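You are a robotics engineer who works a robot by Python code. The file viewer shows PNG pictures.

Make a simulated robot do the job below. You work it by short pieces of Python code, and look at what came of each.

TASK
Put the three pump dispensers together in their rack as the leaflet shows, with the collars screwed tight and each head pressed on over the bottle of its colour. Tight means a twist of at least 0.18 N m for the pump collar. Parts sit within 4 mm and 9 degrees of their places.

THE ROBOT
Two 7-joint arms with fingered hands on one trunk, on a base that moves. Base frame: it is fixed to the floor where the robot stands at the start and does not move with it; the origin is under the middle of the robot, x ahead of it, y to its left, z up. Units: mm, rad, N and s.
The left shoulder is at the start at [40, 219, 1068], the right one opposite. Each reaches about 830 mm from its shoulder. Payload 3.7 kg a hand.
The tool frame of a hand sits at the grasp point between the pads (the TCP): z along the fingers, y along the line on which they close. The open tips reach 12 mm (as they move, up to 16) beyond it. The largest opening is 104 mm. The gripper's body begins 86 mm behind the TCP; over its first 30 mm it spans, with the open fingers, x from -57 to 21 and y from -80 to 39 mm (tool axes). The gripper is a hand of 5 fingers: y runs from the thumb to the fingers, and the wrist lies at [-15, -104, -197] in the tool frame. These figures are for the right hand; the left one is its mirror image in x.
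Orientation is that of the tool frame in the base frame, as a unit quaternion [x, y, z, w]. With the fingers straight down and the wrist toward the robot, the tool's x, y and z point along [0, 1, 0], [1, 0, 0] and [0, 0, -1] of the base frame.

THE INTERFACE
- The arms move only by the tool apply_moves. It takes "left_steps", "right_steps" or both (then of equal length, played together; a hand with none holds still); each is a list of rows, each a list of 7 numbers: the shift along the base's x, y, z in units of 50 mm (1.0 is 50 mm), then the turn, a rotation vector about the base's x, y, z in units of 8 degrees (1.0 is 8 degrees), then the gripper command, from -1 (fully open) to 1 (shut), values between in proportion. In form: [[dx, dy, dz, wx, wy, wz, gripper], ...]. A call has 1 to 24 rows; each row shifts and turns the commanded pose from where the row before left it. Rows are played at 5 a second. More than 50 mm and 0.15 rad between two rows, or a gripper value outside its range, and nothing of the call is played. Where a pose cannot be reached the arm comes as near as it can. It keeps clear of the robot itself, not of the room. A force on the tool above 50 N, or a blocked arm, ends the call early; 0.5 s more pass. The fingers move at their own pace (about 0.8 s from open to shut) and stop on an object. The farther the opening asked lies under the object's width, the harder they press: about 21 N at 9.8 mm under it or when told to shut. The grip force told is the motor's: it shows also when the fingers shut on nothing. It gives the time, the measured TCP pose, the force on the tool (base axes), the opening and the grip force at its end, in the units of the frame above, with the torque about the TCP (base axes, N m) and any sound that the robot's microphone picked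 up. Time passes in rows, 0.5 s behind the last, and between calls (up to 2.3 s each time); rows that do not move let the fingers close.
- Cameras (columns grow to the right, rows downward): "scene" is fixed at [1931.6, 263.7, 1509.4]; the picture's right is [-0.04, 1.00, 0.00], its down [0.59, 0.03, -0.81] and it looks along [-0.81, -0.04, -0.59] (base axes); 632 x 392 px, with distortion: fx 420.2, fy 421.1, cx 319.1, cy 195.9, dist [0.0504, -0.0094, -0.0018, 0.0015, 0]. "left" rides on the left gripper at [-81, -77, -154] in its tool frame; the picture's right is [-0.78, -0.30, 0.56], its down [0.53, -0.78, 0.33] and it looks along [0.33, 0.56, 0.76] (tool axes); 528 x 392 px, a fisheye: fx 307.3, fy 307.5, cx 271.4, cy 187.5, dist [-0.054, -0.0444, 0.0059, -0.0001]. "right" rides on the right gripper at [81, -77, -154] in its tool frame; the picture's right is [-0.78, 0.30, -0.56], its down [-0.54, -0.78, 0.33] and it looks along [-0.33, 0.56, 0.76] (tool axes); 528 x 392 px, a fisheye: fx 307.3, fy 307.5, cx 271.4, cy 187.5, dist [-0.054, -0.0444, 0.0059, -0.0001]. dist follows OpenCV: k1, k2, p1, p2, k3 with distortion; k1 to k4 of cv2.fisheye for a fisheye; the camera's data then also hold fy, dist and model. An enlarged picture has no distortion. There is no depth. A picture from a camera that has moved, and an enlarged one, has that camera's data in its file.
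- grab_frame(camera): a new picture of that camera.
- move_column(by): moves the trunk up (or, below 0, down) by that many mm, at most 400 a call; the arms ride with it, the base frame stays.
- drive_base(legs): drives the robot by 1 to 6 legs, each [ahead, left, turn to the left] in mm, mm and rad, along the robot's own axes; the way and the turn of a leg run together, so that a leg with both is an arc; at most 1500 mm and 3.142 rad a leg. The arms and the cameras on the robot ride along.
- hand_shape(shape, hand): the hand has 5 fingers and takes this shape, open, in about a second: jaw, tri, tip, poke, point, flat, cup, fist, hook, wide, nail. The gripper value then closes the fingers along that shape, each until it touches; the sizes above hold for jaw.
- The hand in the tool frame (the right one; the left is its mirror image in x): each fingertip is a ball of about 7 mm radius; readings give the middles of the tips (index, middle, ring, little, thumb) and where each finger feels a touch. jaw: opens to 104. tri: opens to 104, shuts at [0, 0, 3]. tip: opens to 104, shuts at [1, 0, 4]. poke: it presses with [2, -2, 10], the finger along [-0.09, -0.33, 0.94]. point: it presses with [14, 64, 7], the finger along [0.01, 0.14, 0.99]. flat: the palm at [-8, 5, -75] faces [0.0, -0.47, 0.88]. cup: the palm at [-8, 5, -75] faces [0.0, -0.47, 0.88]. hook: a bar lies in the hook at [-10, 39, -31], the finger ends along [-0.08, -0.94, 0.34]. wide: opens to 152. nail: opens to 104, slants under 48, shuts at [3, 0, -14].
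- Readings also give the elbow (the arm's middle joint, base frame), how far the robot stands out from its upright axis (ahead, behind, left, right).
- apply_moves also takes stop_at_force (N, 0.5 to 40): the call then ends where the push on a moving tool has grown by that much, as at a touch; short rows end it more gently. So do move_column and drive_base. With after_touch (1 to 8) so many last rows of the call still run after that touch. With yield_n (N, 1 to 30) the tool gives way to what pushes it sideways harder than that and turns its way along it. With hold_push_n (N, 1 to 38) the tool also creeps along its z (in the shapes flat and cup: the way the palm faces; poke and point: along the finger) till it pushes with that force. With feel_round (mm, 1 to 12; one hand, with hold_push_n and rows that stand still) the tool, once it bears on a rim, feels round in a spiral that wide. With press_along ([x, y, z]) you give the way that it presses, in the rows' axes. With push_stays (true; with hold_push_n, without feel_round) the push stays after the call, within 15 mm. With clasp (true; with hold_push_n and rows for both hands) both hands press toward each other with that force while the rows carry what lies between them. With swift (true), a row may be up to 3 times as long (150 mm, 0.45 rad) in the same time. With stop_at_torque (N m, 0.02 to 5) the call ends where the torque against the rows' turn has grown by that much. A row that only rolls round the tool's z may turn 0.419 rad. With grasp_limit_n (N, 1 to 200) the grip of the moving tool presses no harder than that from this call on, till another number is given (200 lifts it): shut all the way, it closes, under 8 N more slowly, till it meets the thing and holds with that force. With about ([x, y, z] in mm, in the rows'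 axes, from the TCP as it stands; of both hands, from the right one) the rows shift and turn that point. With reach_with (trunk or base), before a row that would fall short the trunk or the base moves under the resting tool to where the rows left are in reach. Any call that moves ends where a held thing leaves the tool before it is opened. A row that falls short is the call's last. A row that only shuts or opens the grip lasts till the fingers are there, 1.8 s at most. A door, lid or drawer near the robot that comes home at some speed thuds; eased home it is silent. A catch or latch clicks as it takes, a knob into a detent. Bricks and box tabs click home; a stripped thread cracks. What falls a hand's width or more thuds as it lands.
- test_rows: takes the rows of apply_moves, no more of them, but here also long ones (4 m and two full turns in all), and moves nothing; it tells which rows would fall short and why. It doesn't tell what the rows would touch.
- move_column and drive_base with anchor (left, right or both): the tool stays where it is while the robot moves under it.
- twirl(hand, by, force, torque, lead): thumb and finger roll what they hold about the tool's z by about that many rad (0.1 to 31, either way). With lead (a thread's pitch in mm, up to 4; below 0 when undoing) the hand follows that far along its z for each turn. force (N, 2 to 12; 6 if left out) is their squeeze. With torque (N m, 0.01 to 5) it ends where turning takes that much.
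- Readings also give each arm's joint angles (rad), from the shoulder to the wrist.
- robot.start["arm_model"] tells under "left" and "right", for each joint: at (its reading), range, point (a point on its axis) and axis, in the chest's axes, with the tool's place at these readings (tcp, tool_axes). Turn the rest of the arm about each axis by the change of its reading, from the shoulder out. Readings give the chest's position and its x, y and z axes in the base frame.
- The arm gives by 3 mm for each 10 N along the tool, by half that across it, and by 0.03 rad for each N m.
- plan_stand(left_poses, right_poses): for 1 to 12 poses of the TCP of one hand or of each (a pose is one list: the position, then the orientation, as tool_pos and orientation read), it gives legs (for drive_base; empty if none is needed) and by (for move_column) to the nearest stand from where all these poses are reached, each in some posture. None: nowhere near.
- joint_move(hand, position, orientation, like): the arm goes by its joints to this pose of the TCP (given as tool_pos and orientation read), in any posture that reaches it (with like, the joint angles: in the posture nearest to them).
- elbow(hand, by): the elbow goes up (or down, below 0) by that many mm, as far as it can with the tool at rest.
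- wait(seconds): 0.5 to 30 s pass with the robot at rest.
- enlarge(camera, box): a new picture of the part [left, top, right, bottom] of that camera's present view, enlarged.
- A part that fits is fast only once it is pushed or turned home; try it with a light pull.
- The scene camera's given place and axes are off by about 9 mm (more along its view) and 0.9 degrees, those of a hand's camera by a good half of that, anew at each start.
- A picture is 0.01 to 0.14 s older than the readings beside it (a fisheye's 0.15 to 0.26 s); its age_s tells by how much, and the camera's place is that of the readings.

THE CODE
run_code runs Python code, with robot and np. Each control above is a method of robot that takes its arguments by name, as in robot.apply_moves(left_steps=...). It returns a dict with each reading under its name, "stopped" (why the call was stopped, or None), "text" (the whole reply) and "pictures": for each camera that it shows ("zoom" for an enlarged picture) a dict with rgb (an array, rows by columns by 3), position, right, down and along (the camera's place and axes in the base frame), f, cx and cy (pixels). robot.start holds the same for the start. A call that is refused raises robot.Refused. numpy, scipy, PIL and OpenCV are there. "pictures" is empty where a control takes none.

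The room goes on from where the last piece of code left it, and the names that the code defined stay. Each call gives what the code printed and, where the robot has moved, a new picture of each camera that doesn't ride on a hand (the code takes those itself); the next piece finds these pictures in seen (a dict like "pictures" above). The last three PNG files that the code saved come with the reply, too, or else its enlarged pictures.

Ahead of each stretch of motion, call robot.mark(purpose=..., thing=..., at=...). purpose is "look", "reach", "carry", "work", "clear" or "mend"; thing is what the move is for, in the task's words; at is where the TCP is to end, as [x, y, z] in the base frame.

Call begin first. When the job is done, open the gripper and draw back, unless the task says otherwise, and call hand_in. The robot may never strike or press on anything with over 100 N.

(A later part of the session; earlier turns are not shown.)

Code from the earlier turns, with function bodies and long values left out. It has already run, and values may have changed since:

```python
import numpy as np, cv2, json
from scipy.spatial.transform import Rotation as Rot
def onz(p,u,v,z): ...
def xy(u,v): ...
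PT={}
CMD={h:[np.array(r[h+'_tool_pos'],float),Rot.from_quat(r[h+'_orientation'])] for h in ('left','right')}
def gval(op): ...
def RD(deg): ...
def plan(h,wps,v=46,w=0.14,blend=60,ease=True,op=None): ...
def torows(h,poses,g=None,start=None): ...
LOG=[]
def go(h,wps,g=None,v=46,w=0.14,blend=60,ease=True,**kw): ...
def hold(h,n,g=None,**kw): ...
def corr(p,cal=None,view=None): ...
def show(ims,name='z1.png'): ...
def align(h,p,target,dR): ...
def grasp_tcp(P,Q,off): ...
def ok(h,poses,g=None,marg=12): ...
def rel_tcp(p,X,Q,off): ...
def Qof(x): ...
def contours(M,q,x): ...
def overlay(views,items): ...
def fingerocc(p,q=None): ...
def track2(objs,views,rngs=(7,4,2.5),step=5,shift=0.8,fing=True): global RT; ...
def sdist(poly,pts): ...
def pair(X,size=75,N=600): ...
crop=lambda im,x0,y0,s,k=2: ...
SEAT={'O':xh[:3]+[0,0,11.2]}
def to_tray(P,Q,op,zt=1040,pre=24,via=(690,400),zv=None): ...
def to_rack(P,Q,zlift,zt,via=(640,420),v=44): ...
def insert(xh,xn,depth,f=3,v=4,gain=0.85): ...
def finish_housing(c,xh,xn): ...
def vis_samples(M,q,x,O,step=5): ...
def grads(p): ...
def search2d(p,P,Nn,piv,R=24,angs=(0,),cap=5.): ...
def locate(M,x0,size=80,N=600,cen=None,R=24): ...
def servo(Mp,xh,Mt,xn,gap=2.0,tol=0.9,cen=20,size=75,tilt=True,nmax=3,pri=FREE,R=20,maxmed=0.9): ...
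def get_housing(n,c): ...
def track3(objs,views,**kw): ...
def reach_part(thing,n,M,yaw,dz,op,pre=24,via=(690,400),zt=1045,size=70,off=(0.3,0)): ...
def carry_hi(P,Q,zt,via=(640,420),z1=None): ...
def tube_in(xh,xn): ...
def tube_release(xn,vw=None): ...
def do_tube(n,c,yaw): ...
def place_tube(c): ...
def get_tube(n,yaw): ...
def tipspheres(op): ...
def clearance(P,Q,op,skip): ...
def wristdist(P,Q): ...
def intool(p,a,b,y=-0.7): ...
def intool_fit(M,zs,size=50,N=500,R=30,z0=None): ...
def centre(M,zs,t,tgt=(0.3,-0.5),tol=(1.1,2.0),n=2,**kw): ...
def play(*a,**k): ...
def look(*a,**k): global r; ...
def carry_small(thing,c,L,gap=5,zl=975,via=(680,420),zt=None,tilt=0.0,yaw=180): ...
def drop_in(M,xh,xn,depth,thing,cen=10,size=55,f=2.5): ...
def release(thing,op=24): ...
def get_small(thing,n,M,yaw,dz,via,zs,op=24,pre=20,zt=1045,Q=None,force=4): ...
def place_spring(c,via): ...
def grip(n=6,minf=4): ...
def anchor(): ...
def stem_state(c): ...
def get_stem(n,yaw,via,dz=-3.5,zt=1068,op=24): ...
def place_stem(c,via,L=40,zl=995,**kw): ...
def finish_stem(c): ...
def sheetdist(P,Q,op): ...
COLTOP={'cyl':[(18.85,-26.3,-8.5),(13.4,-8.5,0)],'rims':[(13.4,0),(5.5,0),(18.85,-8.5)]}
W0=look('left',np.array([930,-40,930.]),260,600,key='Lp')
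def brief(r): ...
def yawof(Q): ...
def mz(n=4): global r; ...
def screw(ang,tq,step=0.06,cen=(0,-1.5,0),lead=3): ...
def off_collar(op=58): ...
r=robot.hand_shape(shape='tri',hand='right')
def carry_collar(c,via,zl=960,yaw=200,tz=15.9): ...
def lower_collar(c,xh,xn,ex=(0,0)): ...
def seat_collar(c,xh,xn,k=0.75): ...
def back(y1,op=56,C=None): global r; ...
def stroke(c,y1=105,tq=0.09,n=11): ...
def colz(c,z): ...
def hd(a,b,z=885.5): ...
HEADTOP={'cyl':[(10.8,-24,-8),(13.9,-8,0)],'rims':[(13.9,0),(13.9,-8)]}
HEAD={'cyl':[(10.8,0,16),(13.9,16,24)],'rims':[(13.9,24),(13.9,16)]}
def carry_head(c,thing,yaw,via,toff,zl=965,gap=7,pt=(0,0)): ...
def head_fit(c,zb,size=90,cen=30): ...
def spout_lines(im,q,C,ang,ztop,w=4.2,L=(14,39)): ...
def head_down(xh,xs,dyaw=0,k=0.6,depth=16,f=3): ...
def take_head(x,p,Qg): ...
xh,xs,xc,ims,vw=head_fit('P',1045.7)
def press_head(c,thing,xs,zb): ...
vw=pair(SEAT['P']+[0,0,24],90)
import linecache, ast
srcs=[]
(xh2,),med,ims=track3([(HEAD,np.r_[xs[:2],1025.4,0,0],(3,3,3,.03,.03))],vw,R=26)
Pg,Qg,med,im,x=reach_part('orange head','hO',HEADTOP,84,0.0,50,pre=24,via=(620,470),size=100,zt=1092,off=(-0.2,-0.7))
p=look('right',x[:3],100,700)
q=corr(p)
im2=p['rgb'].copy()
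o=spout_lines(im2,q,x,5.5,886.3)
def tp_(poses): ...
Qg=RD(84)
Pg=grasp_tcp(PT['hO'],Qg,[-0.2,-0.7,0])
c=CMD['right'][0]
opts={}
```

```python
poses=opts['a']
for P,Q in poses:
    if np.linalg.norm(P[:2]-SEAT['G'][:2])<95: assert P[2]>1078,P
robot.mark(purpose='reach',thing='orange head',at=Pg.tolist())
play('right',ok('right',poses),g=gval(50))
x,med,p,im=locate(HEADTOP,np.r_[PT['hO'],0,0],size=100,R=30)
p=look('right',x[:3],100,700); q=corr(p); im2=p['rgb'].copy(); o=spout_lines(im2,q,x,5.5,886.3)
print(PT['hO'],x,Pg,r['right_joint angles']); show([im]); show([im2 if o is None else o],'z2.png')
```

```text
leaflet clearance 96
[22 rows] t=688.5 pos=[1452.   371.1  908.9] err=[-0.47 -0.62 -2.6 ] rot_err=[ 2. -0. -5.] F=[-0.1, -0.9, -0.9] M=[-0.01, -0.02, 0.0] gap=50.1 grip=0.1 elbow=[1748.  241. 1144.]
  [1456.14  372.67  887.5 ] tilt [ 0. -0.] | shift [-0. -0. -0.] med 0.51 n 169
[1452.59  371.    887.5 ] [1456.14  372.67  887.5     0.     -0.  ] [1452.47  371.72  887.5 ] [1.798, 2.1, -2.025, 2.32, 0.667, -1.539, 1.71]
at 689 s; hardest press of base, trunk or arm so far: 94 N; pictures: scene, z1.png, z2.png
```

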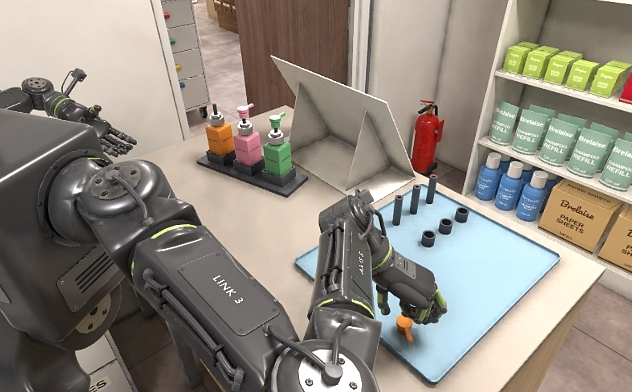

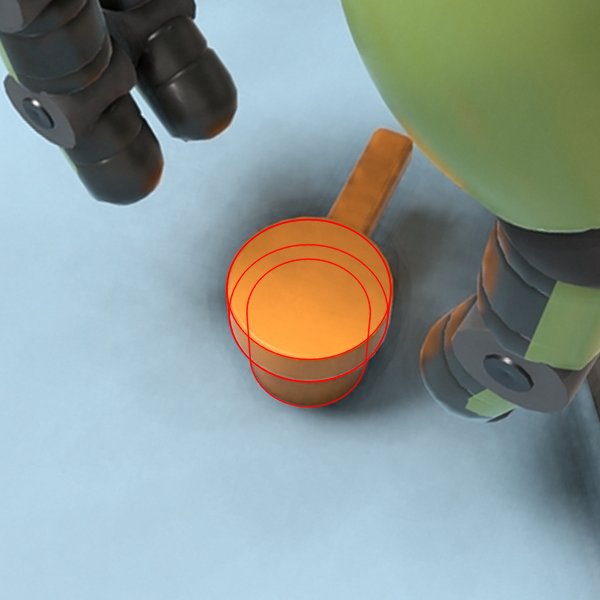

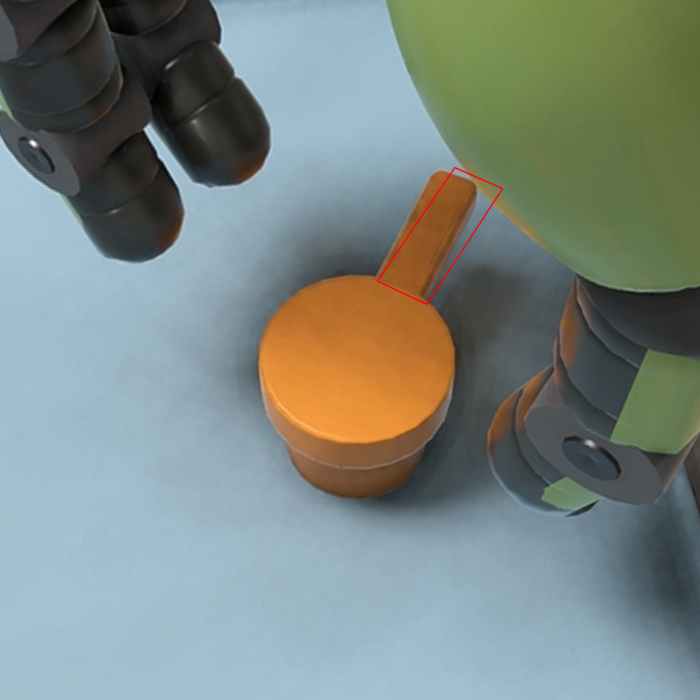

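```python
print(hd((380,272),(430,178),886.3)[0],hd((402,287),(455,176),886.3)[0]); 
B=onz(q,455,176,886.3); sh=np.degrees(np.arctan2(*(B[:2]-x[:2])[::-1])); print(sh)
Qg=RD(88)
tp,tq=p['tool']; t=tq.inv().apply(x[:3]-tp)-[-0.2,-0.9,0]
P=CMD['right'][0]+RD(84).apply([t[0],t[1],0]); P[2]=888.8
go('right',[(P+[0,0,10],Qg),(P,None)],v=10,blend=6)
t,med,im,p=intool_fit(HEADTOP,887.5,size=80)
t,im2=centre(HEADTOP,887.5,t,tgt=(-0.2,-0.9),size=80,tol=(1.4,1.7),n=1)
grip(7,5)
t,med,im3,p=intool_fit(HEADTOP,887.5,size=80)
(xf,),med,ims=track3([(HEADTOP,np.r_[p['tool'][0]+p['tool'][1].apply(t),0,0],(3,3,.5,.1,.1))],[p],R=30)
show([im,im3,ims[0]]); print(r['right_tool_pos'])
```

```text
11.168427231555778 12.818854375788131
10.532141600394826
[5 rows] t=690.4 pos=[1456.9  372.4  885.8] err=[ 0.83 -1.41 -3.  ] rot_err=[-2.  0. -7.] F=[0.1, 0.0, -0.5] M=[0.01, 0.01, -0.03] gap=50.1 grip=0.0 elbow=[1751.  235. 1148.]
  in tool [ 0.3  -1.09  0.25] med 0.58
   grip 5.2 gap 17.7 tips [9.8, 15.8, 5.0] [-0.7, -21.1, 3.1] touch [[7.4, 10.7, 4.9], [-5.9, 8.9, 4.0], None, None, [0.1, -15.2, 3.4]]
  in tool [-0.49 -0.21  0.22] med 0.33
  [1456.36  372.78  887.59] tilt [ 2.8 -1.5] | shift [ 0.  0. -0.] med 0.35 n 129
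[1456.9, 372.3, 885.9]
at 693 s; hardest press of base, trunk or arm so far: 94 N; pictures: scene, z1.png
```

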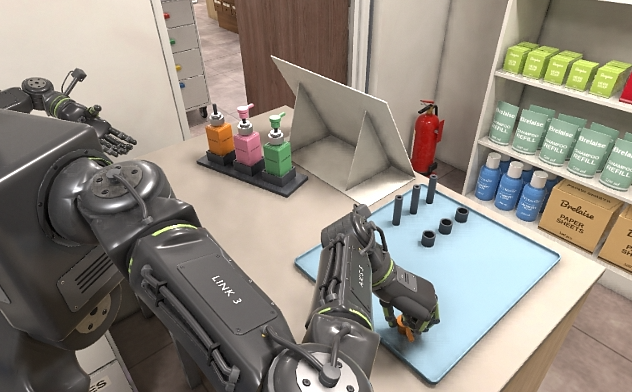

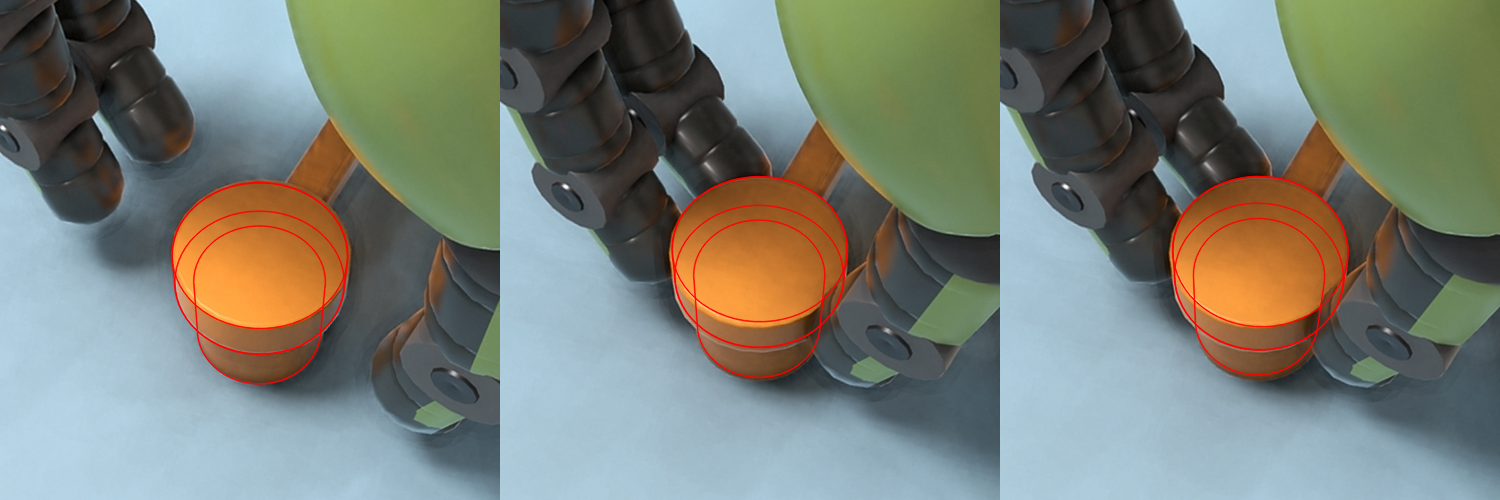

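```python
e=r['right_tool_pos']-CMD['right'][0]; CMD['right'][0]=CMD['right'][0]+e*0.6; LOG.clear()
SEAT['O']=np.r_[901.8,-87.5,1007]
Qp=RD(226); Pp=grasp_tcp(np.r_[SEAT['O'][:2],1045.7],Qp,[-0.6,-1.5,23.5]); c=CMD['right'][0]
wps=[(np.r_[c[:2],935],None),(np.r_[xy(870,405),1000],RD(114)),(np.r_[xy(630,430),1090],RD(172)),(np.r_[Pp[:2],1090],Qp),(Pp,None)]
poses=plan('right',wps,v=46,blend=[20,50,100,14])
for P,Q in poses:
    for k in 'PG':
        if np.linalg.norm(P[:2]-SEAT[k][:2])<90: assert P[2]>1084,(P,k)
print(len(poses))
robot.mark(purpose='carry',thing='orange head',at=(Pp-[0,0,12]).tolist())
play('right',ok('right',poses),grasp_limit_n=14)
assert not r['stopped']
xh,xs,xc,ims,vw=head_fit('O',1045.7); show(ims); print(r['right_fingertips'],r['right_touch'])
big=look('right',xh[:3]+[-14,8,23],50,600); q=corr(big); im=big['rgb'].copy(); top=xh[:3]+Qof(xh).apply([0,0,24])
o=spout_lines(im,q,top,151.2,top[2]-1.2); show([im if o is None else o],'z2.png')
```

```text
23
leaflet clearance 127
[23 rows] t=699.1 pos=[ 901.9  -90.3 1067.9] err=[ 0.71 -1.3  -1.3 ] rot_err=[-7.  3. -5.] F=[0.1, 0.2, 0.8] M=[-0.02, 0.01, -0.01] gap=18.2 grip=11.9 elbow=[1234.  111. 1223.]
  [ 903.39  -89.49 1045.21] tilt [ 0.5 -0.4] | [ 902.46  -86.7  1038.53] tilt [ 0. -0.] | [ 901.97  -87.38 1010.08] tilt [0.1 0.1] | shift [ 0.46 -0.25 -1.55] med 0.5 n 791
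  head-stem [ 0.93 -2.79  6.69] stem-collar [ 0.49  0.68 28.45]
[[8.9, 14.8, 3.8], [-8.5, 14.4, 4.2], [-24.6, -4.9, -65.5], [-36.7, -5.6, -70.5], [-0.1, -20.1, 3.1]] [[6.2, 11.0, 4.2], [-7.0, 10.2, 4.1], None, None, [-0.2, -15.5, 3.1]]
at 700 s; hardest press of base, trunk or arm so far: 94 N; pictures: scene, z1.png, z2.png
```

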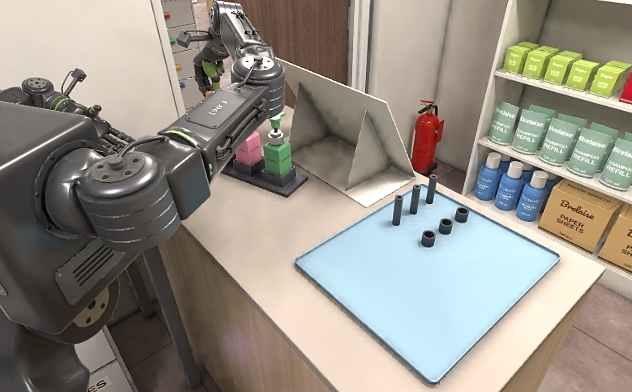

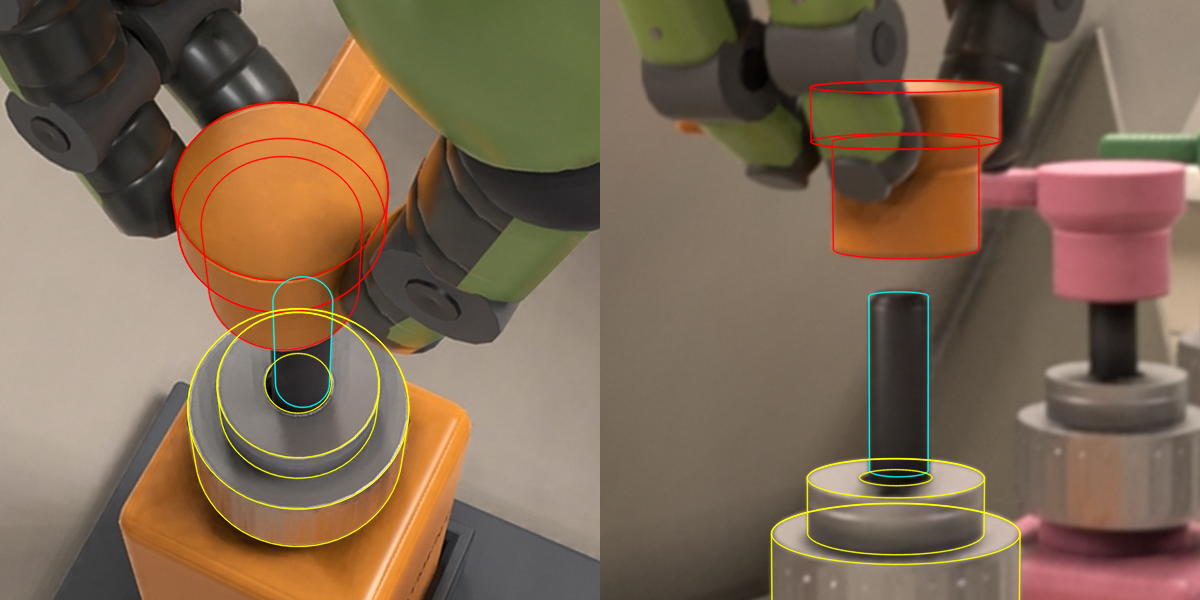

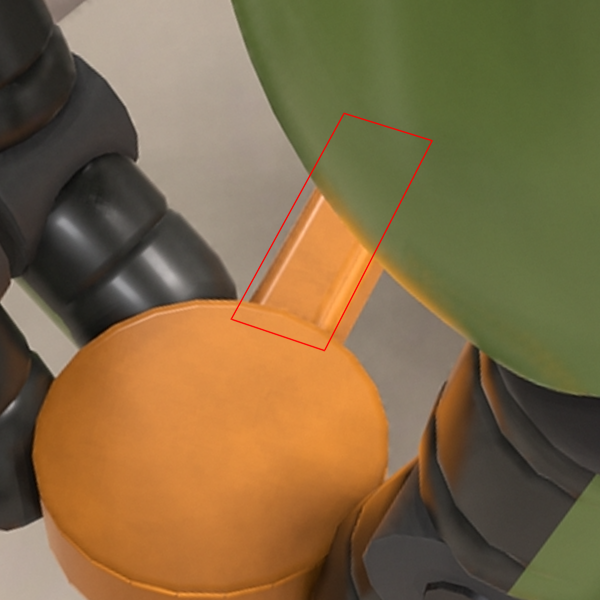

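```python
dR=Rot.from_rotvec([0,0,np.radians(1.3)])
Pn,Qn=align('right',xh[:3],np.r_[xh[:2]+(xs[:2]-xh[:2])*0.8,xs[2]+3.5],dR)
go('right',[(Pn,Qn)],v=4,w=0.05,ease=False)
xh,xs,xc,ims,vw=head_fit('O',1042); show(ims)
```

```text
[1 rows] t=700.3 pos=[ 900.1  -87.7 1066. ] err=[-0.34 -0.89 -0.01] rot_err=[-4.  1. -8.] F=[0.3, 0.1, -0.8] M=[0.04, 0.0, 0.0] gap=18.0 grip=12.0 elbow=[1235.  106. 1216.]
  [ 902.49  -87.29 1042.77] tilt [ 0.6 -0.5] | [ 902.39  -87.03 1038.75] tilt [ 0.  -0.1] | [ 901.9   -87.68 1010.1 ] tilt [0.1 0.1] | shift [ 0.59 -0.5  -1.2 ] med 0.53 n 796
  head-stem [ 0.1  -0.26  4.02] stem-collar [ 0.49  0.66 28.65]
at 701 s; hardest press of base, trunk or arm so far: 94 N; pictures: scene, z1.png
```

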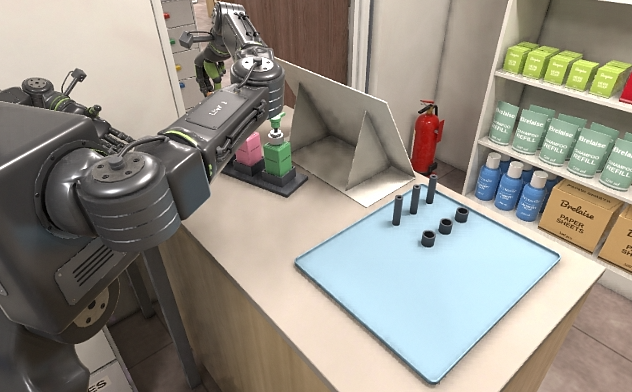

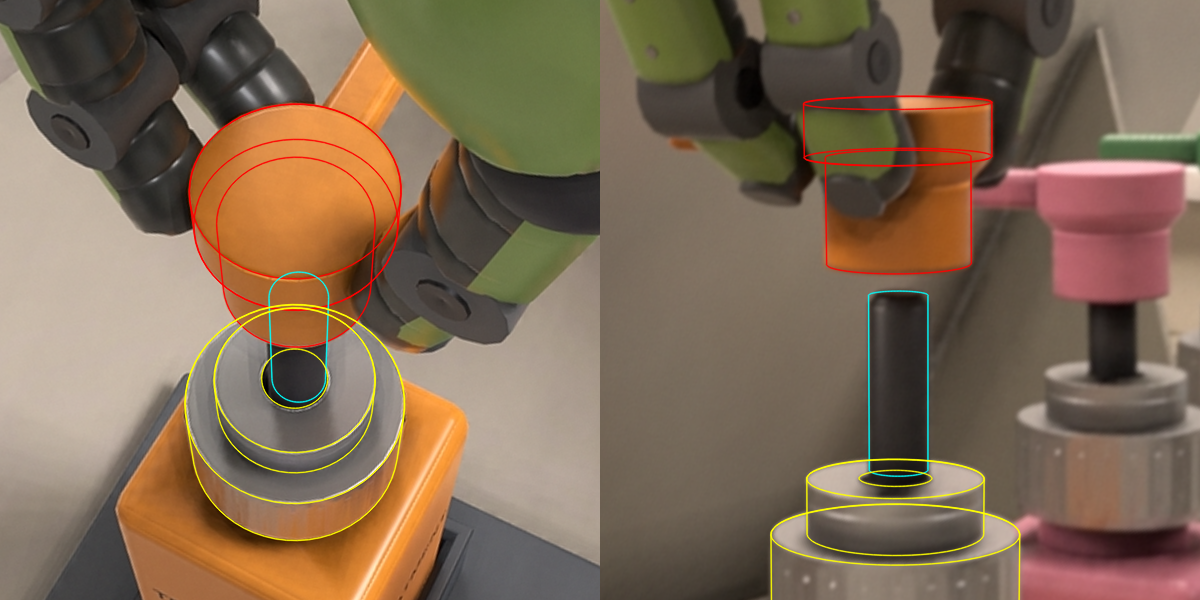

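```python
zb=head_down(xh,xs,dyaw=0,k=0.0)
sn=press_head('O','orange head',xs,zb)
vw=pair(SEAT['O']+[0,0,24],90); print(r['right_mean force'])
(xh2,),med,ims=track3([(HEAD,np.r_[xs[:2],1025.4,0,0],(3,3,3,.03,.03))],vw,R=26); show(ims)
```

```text
[6 rows] t=702.4 pos=[ 900.8  -87.8 1054.7] err=[ 0.44 -1.2   0.  ] rot_err=[ -4.   1. -10.] F=[-0.1, -0.5, -0.9] M=[-0.01, 0.03, -0.01] gap=18.3 grip=13.6 elbow=[1236.  109. 1218.]
    ["stopped in row 5 (right hand): the force on the tool changed by as much as was asked; the commanded pose now lies on the row's line, as far along as the tool got"]
  bottom at 1031.8 below stem top by 7.0
[8 rows] t=704.8 pos=[ 898.9  -88.3 1046.4] err=[-1.46 -1.7   0.  ] rot_err=[-12.   7. -13.] F=[0.9, -0.6, 3.7] M=[0.0, -0.03, -0.01] gap=17.2 grip=20.2 elbow=[1236.  111. 1212.]
    ['heard: snap', "stopped in row 8 (right hand): the force on the tool changed by as much as was asked; the commanded pose now lies on the row's line, as far along as the tool got"]
  went 8.299999999999955 snap True
[0.16, -0.31, 3.74]
  [ 901.18  -86.69 1024.73] tilt [ 0.3 -0.8] | shift [ 0. -0. -0.] med 0.87 n 196
at 705 s; hardest press of base, trunk or arm so far: 94 N; pictures: scene, z1.png
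```

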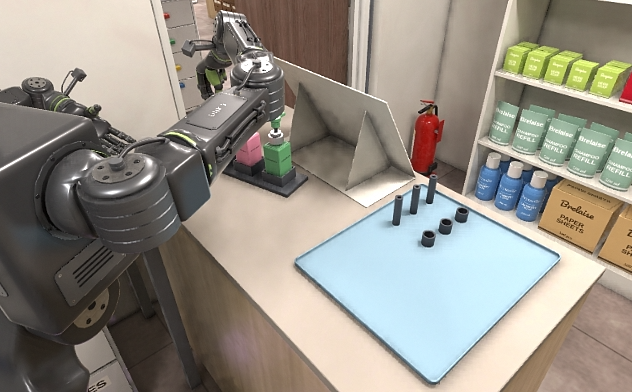

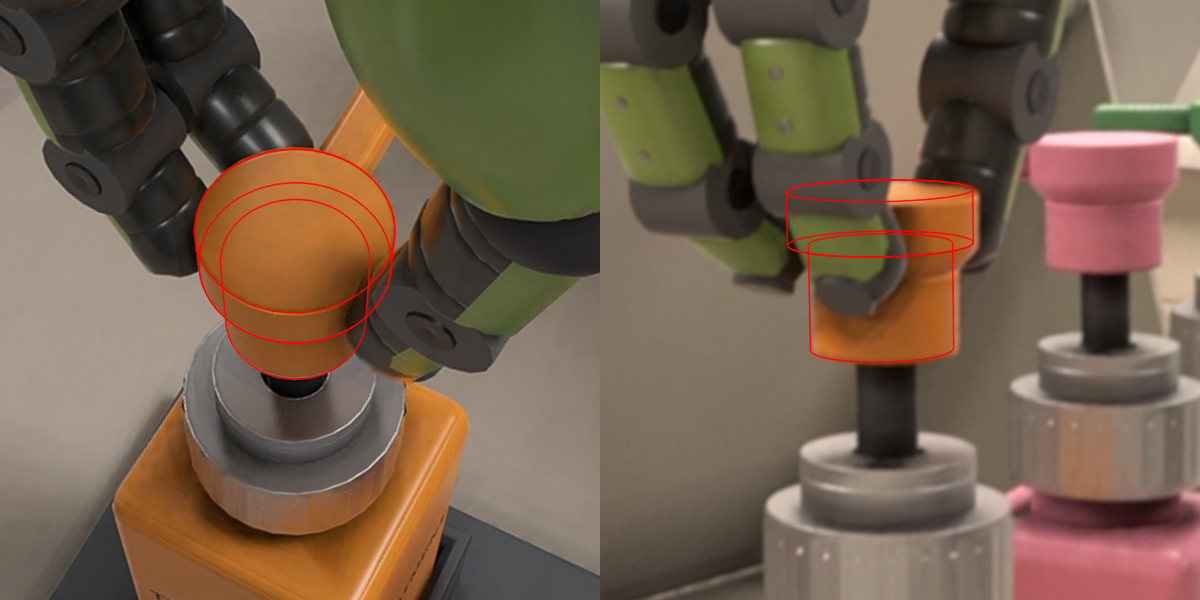

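```python
p=CMD['right'][0]
Pe=np.array([1085.,-20,1140])
robot.mark(purpose='clear',thing='pump dispensers',at=Pe.tolist())
hold('right',1,g=gval(52),quiet=True)
poses=ok('right',plan('right',[(np.r_[p[:2],1105],None),(Pe,RD(195))],v=38,blend=30))
play('right',poses,g=[gval(52)]*3+[-1],grasp_limit_n=200)
A=look('right',np.array([945.,5,1010]),300,800); B=look('left',np.array([940.,-20,965]),260,800,key='Lp')
show([A,B])
```

```text
leaflet clearance 132
[9 rows] t=710.5 pos=[1082.4  -20.1 1138.5] err=[-2.6 -0.1 -1.5] rot_err=[-1. -2. -2.] F=[0.4, 0.0, -0.6] M=[0.02, 0.0, -0.02] gap=96.8 grip=0.1 elbow=[1360.  249. 1294.]
at 712 s; hardest press of base, trunk or arm so far: 94 N; pictures: scene, z1.png
```

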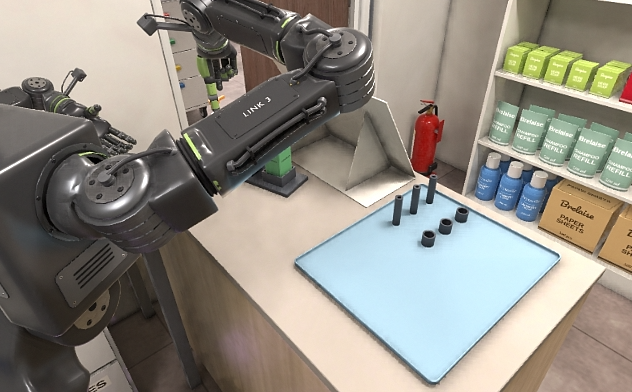

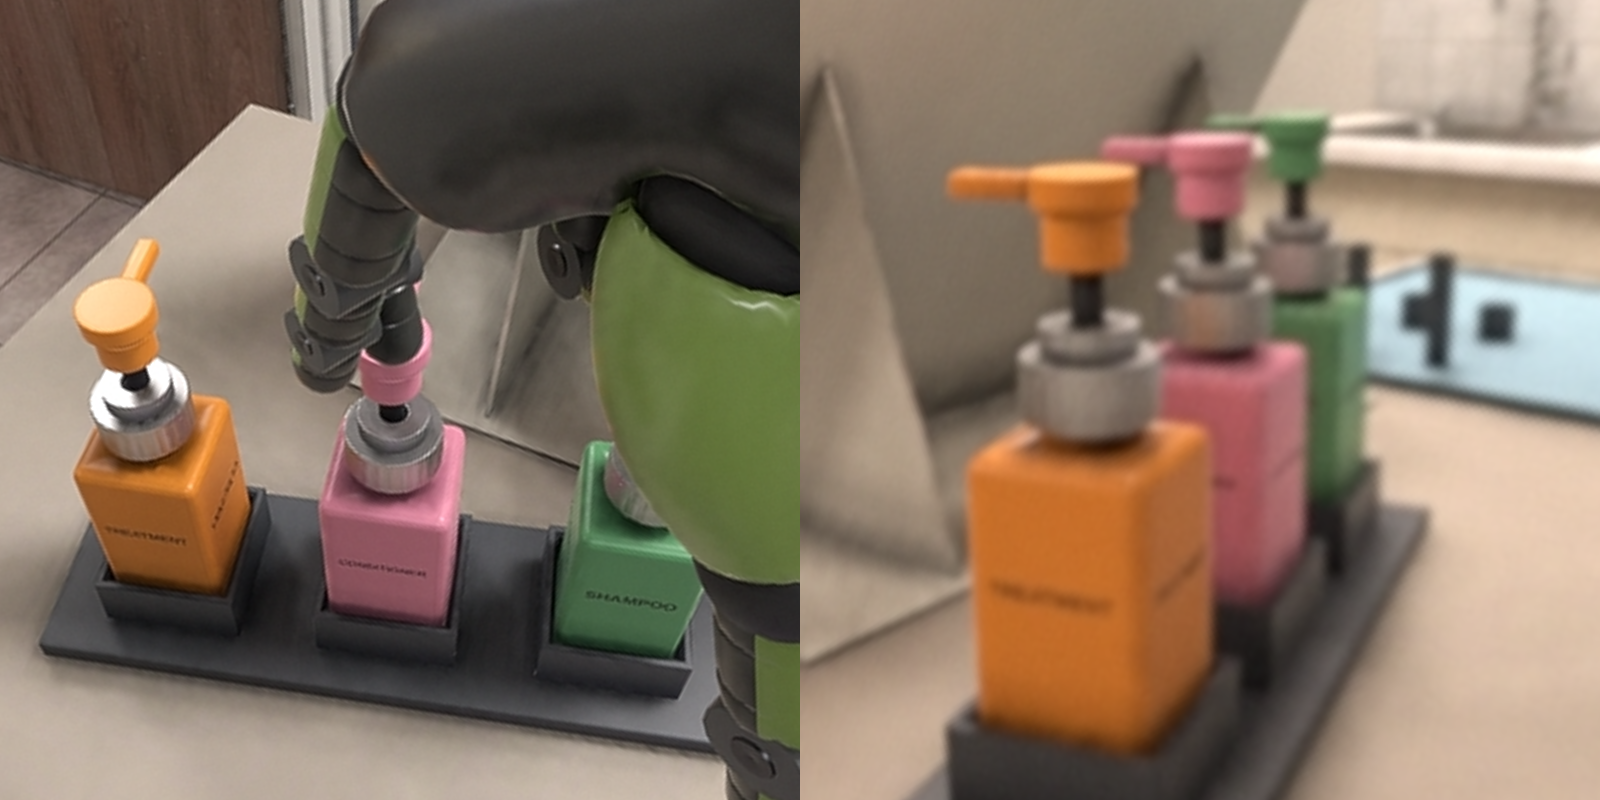

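```python
q=corr(A)
a,b=onz(q,42,652,862),onz(q,705,750,862); d=b-a; print('rack edge heading',np.degrees(np.arctan2(d[1],d[0])),'-> label side',np.degrees(np.arctan2(d[1],d[0]))+90)
out=[]
for c in 'OPG':
    pl=look('left',SEAT[c]+[-8,4,22],85,520,key='Lp'); views=[pl]
    if c=='O': views=[look('right',SEAT[c]+[-8,4,22],85,520),pl]
    (xh2,xc),med,ims=track3([(HEAD,np.r_[SEAT[c][:2],1025.3,0,0],(3,1.0,3,.01,.02)),(COLTOP,np.r_[SEAT[c][:2],1010.2,0,0],(3,1.0,2,.005,.01))],views,R=26,verbose=False)
    print(c,'head',xh2[:3].round(1),'collar top',xc[:3].round(1),'gap',round(xh2[2]-xc[2],1),'med',round(med,2))
    for v_,im in zip(views,ims):
        im=im.copy(); o=spout_lines(im,corr(v_),xh2[:3],151.2,xh2[2]+22.8,w=3.6,L=(14,37.5)); out.append(im if o is None else o)
show(out[:2],'z1.png'); show(out[2:],'z2.png')
W2=look('left',np.array([930,-40,930.]),260,600,key='Lp'); show([W0,W2],'z3.png')
print(r['right_contact_force'],r['left_contact_force'],r['right_finger_gap'],r['left_finger_gap'])
```

```text
rack edge heading 61.26474459122407 -> label side 151.2647445912241
O head [ 901.3  -87.  1024.7] collar top [ 901.8  -87.8 1009.3] gap 15.3 med 0.5
P head [ 949.2    1.1 1024.4] collar top [ 950.6    1.2 1009.1] gap 15.3 med 0.45
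G head [ 998.    89.9 1024.6] collar top [ 998.8   89.6 1009.1] gap 15.5 med 0.44
[-0.3, 0.7, -0.4] [-0.6, -0.4, 0.6] 96.8 103.9
at 721 s; hardest press of base, trunk or arm so far: 94 N; pictures: z1.png, z2.png, z3.png
```

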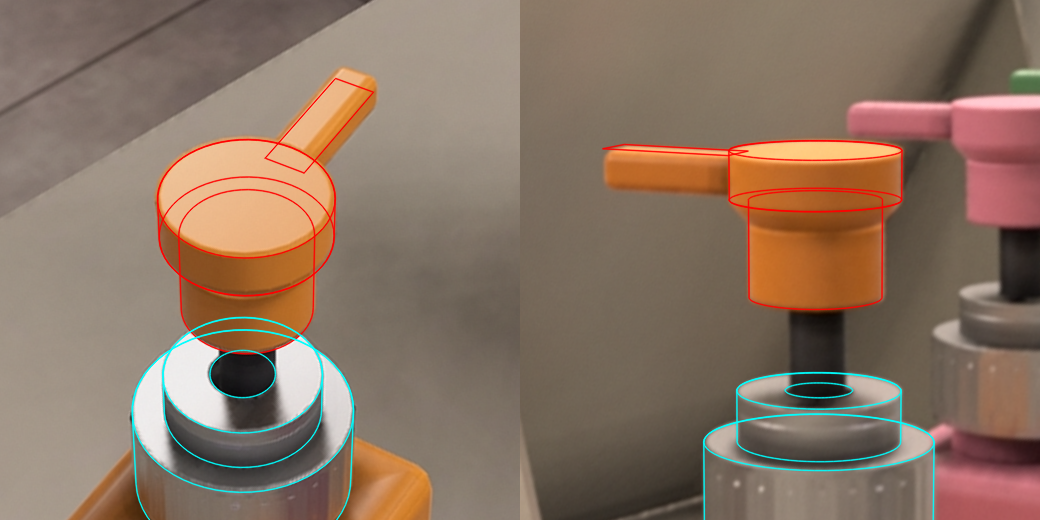

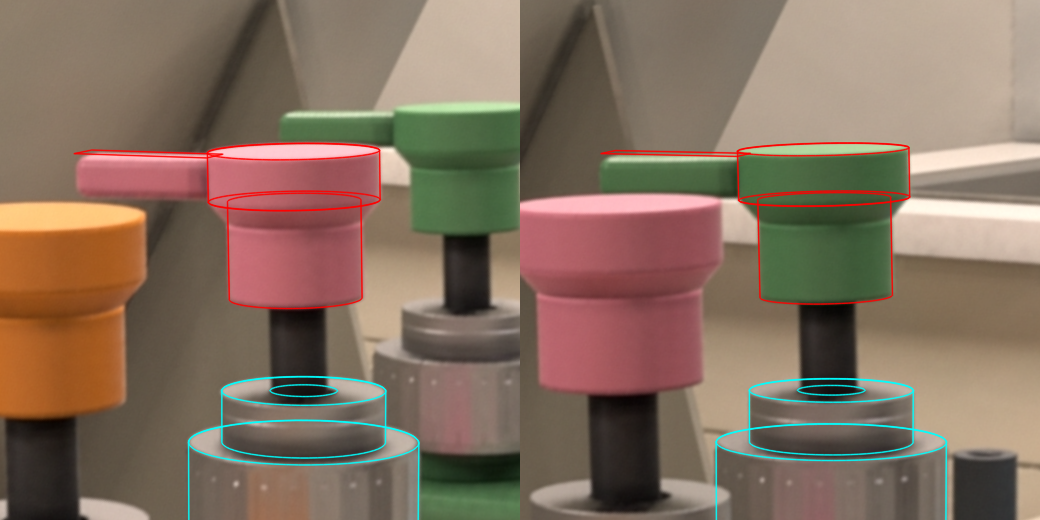

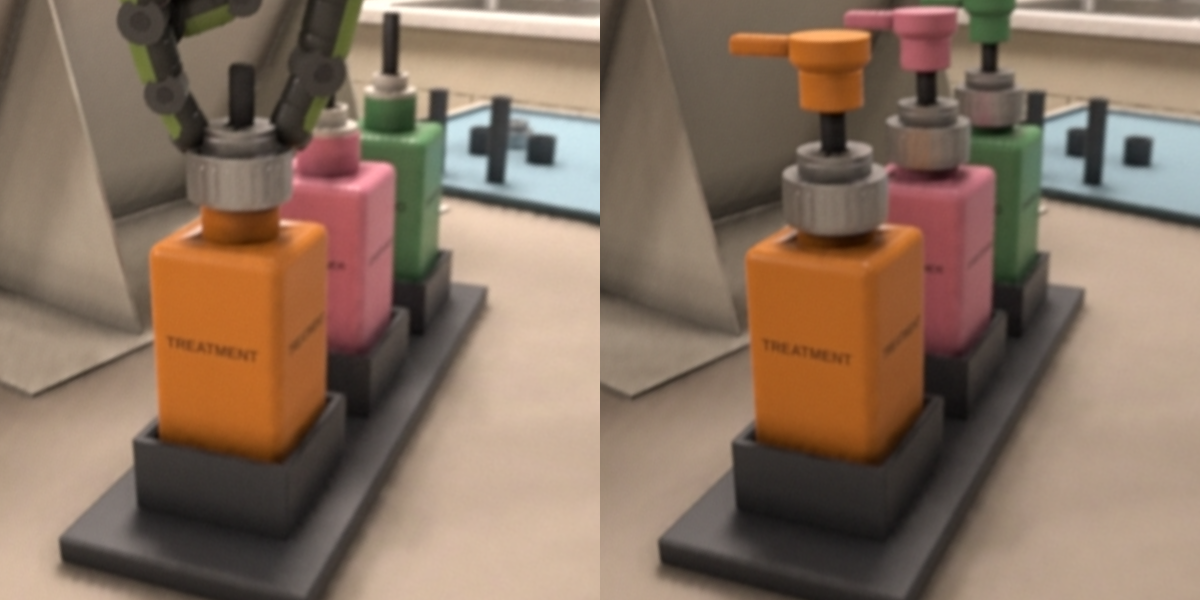

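Request:
hand_in()

```text
Handed in.
```

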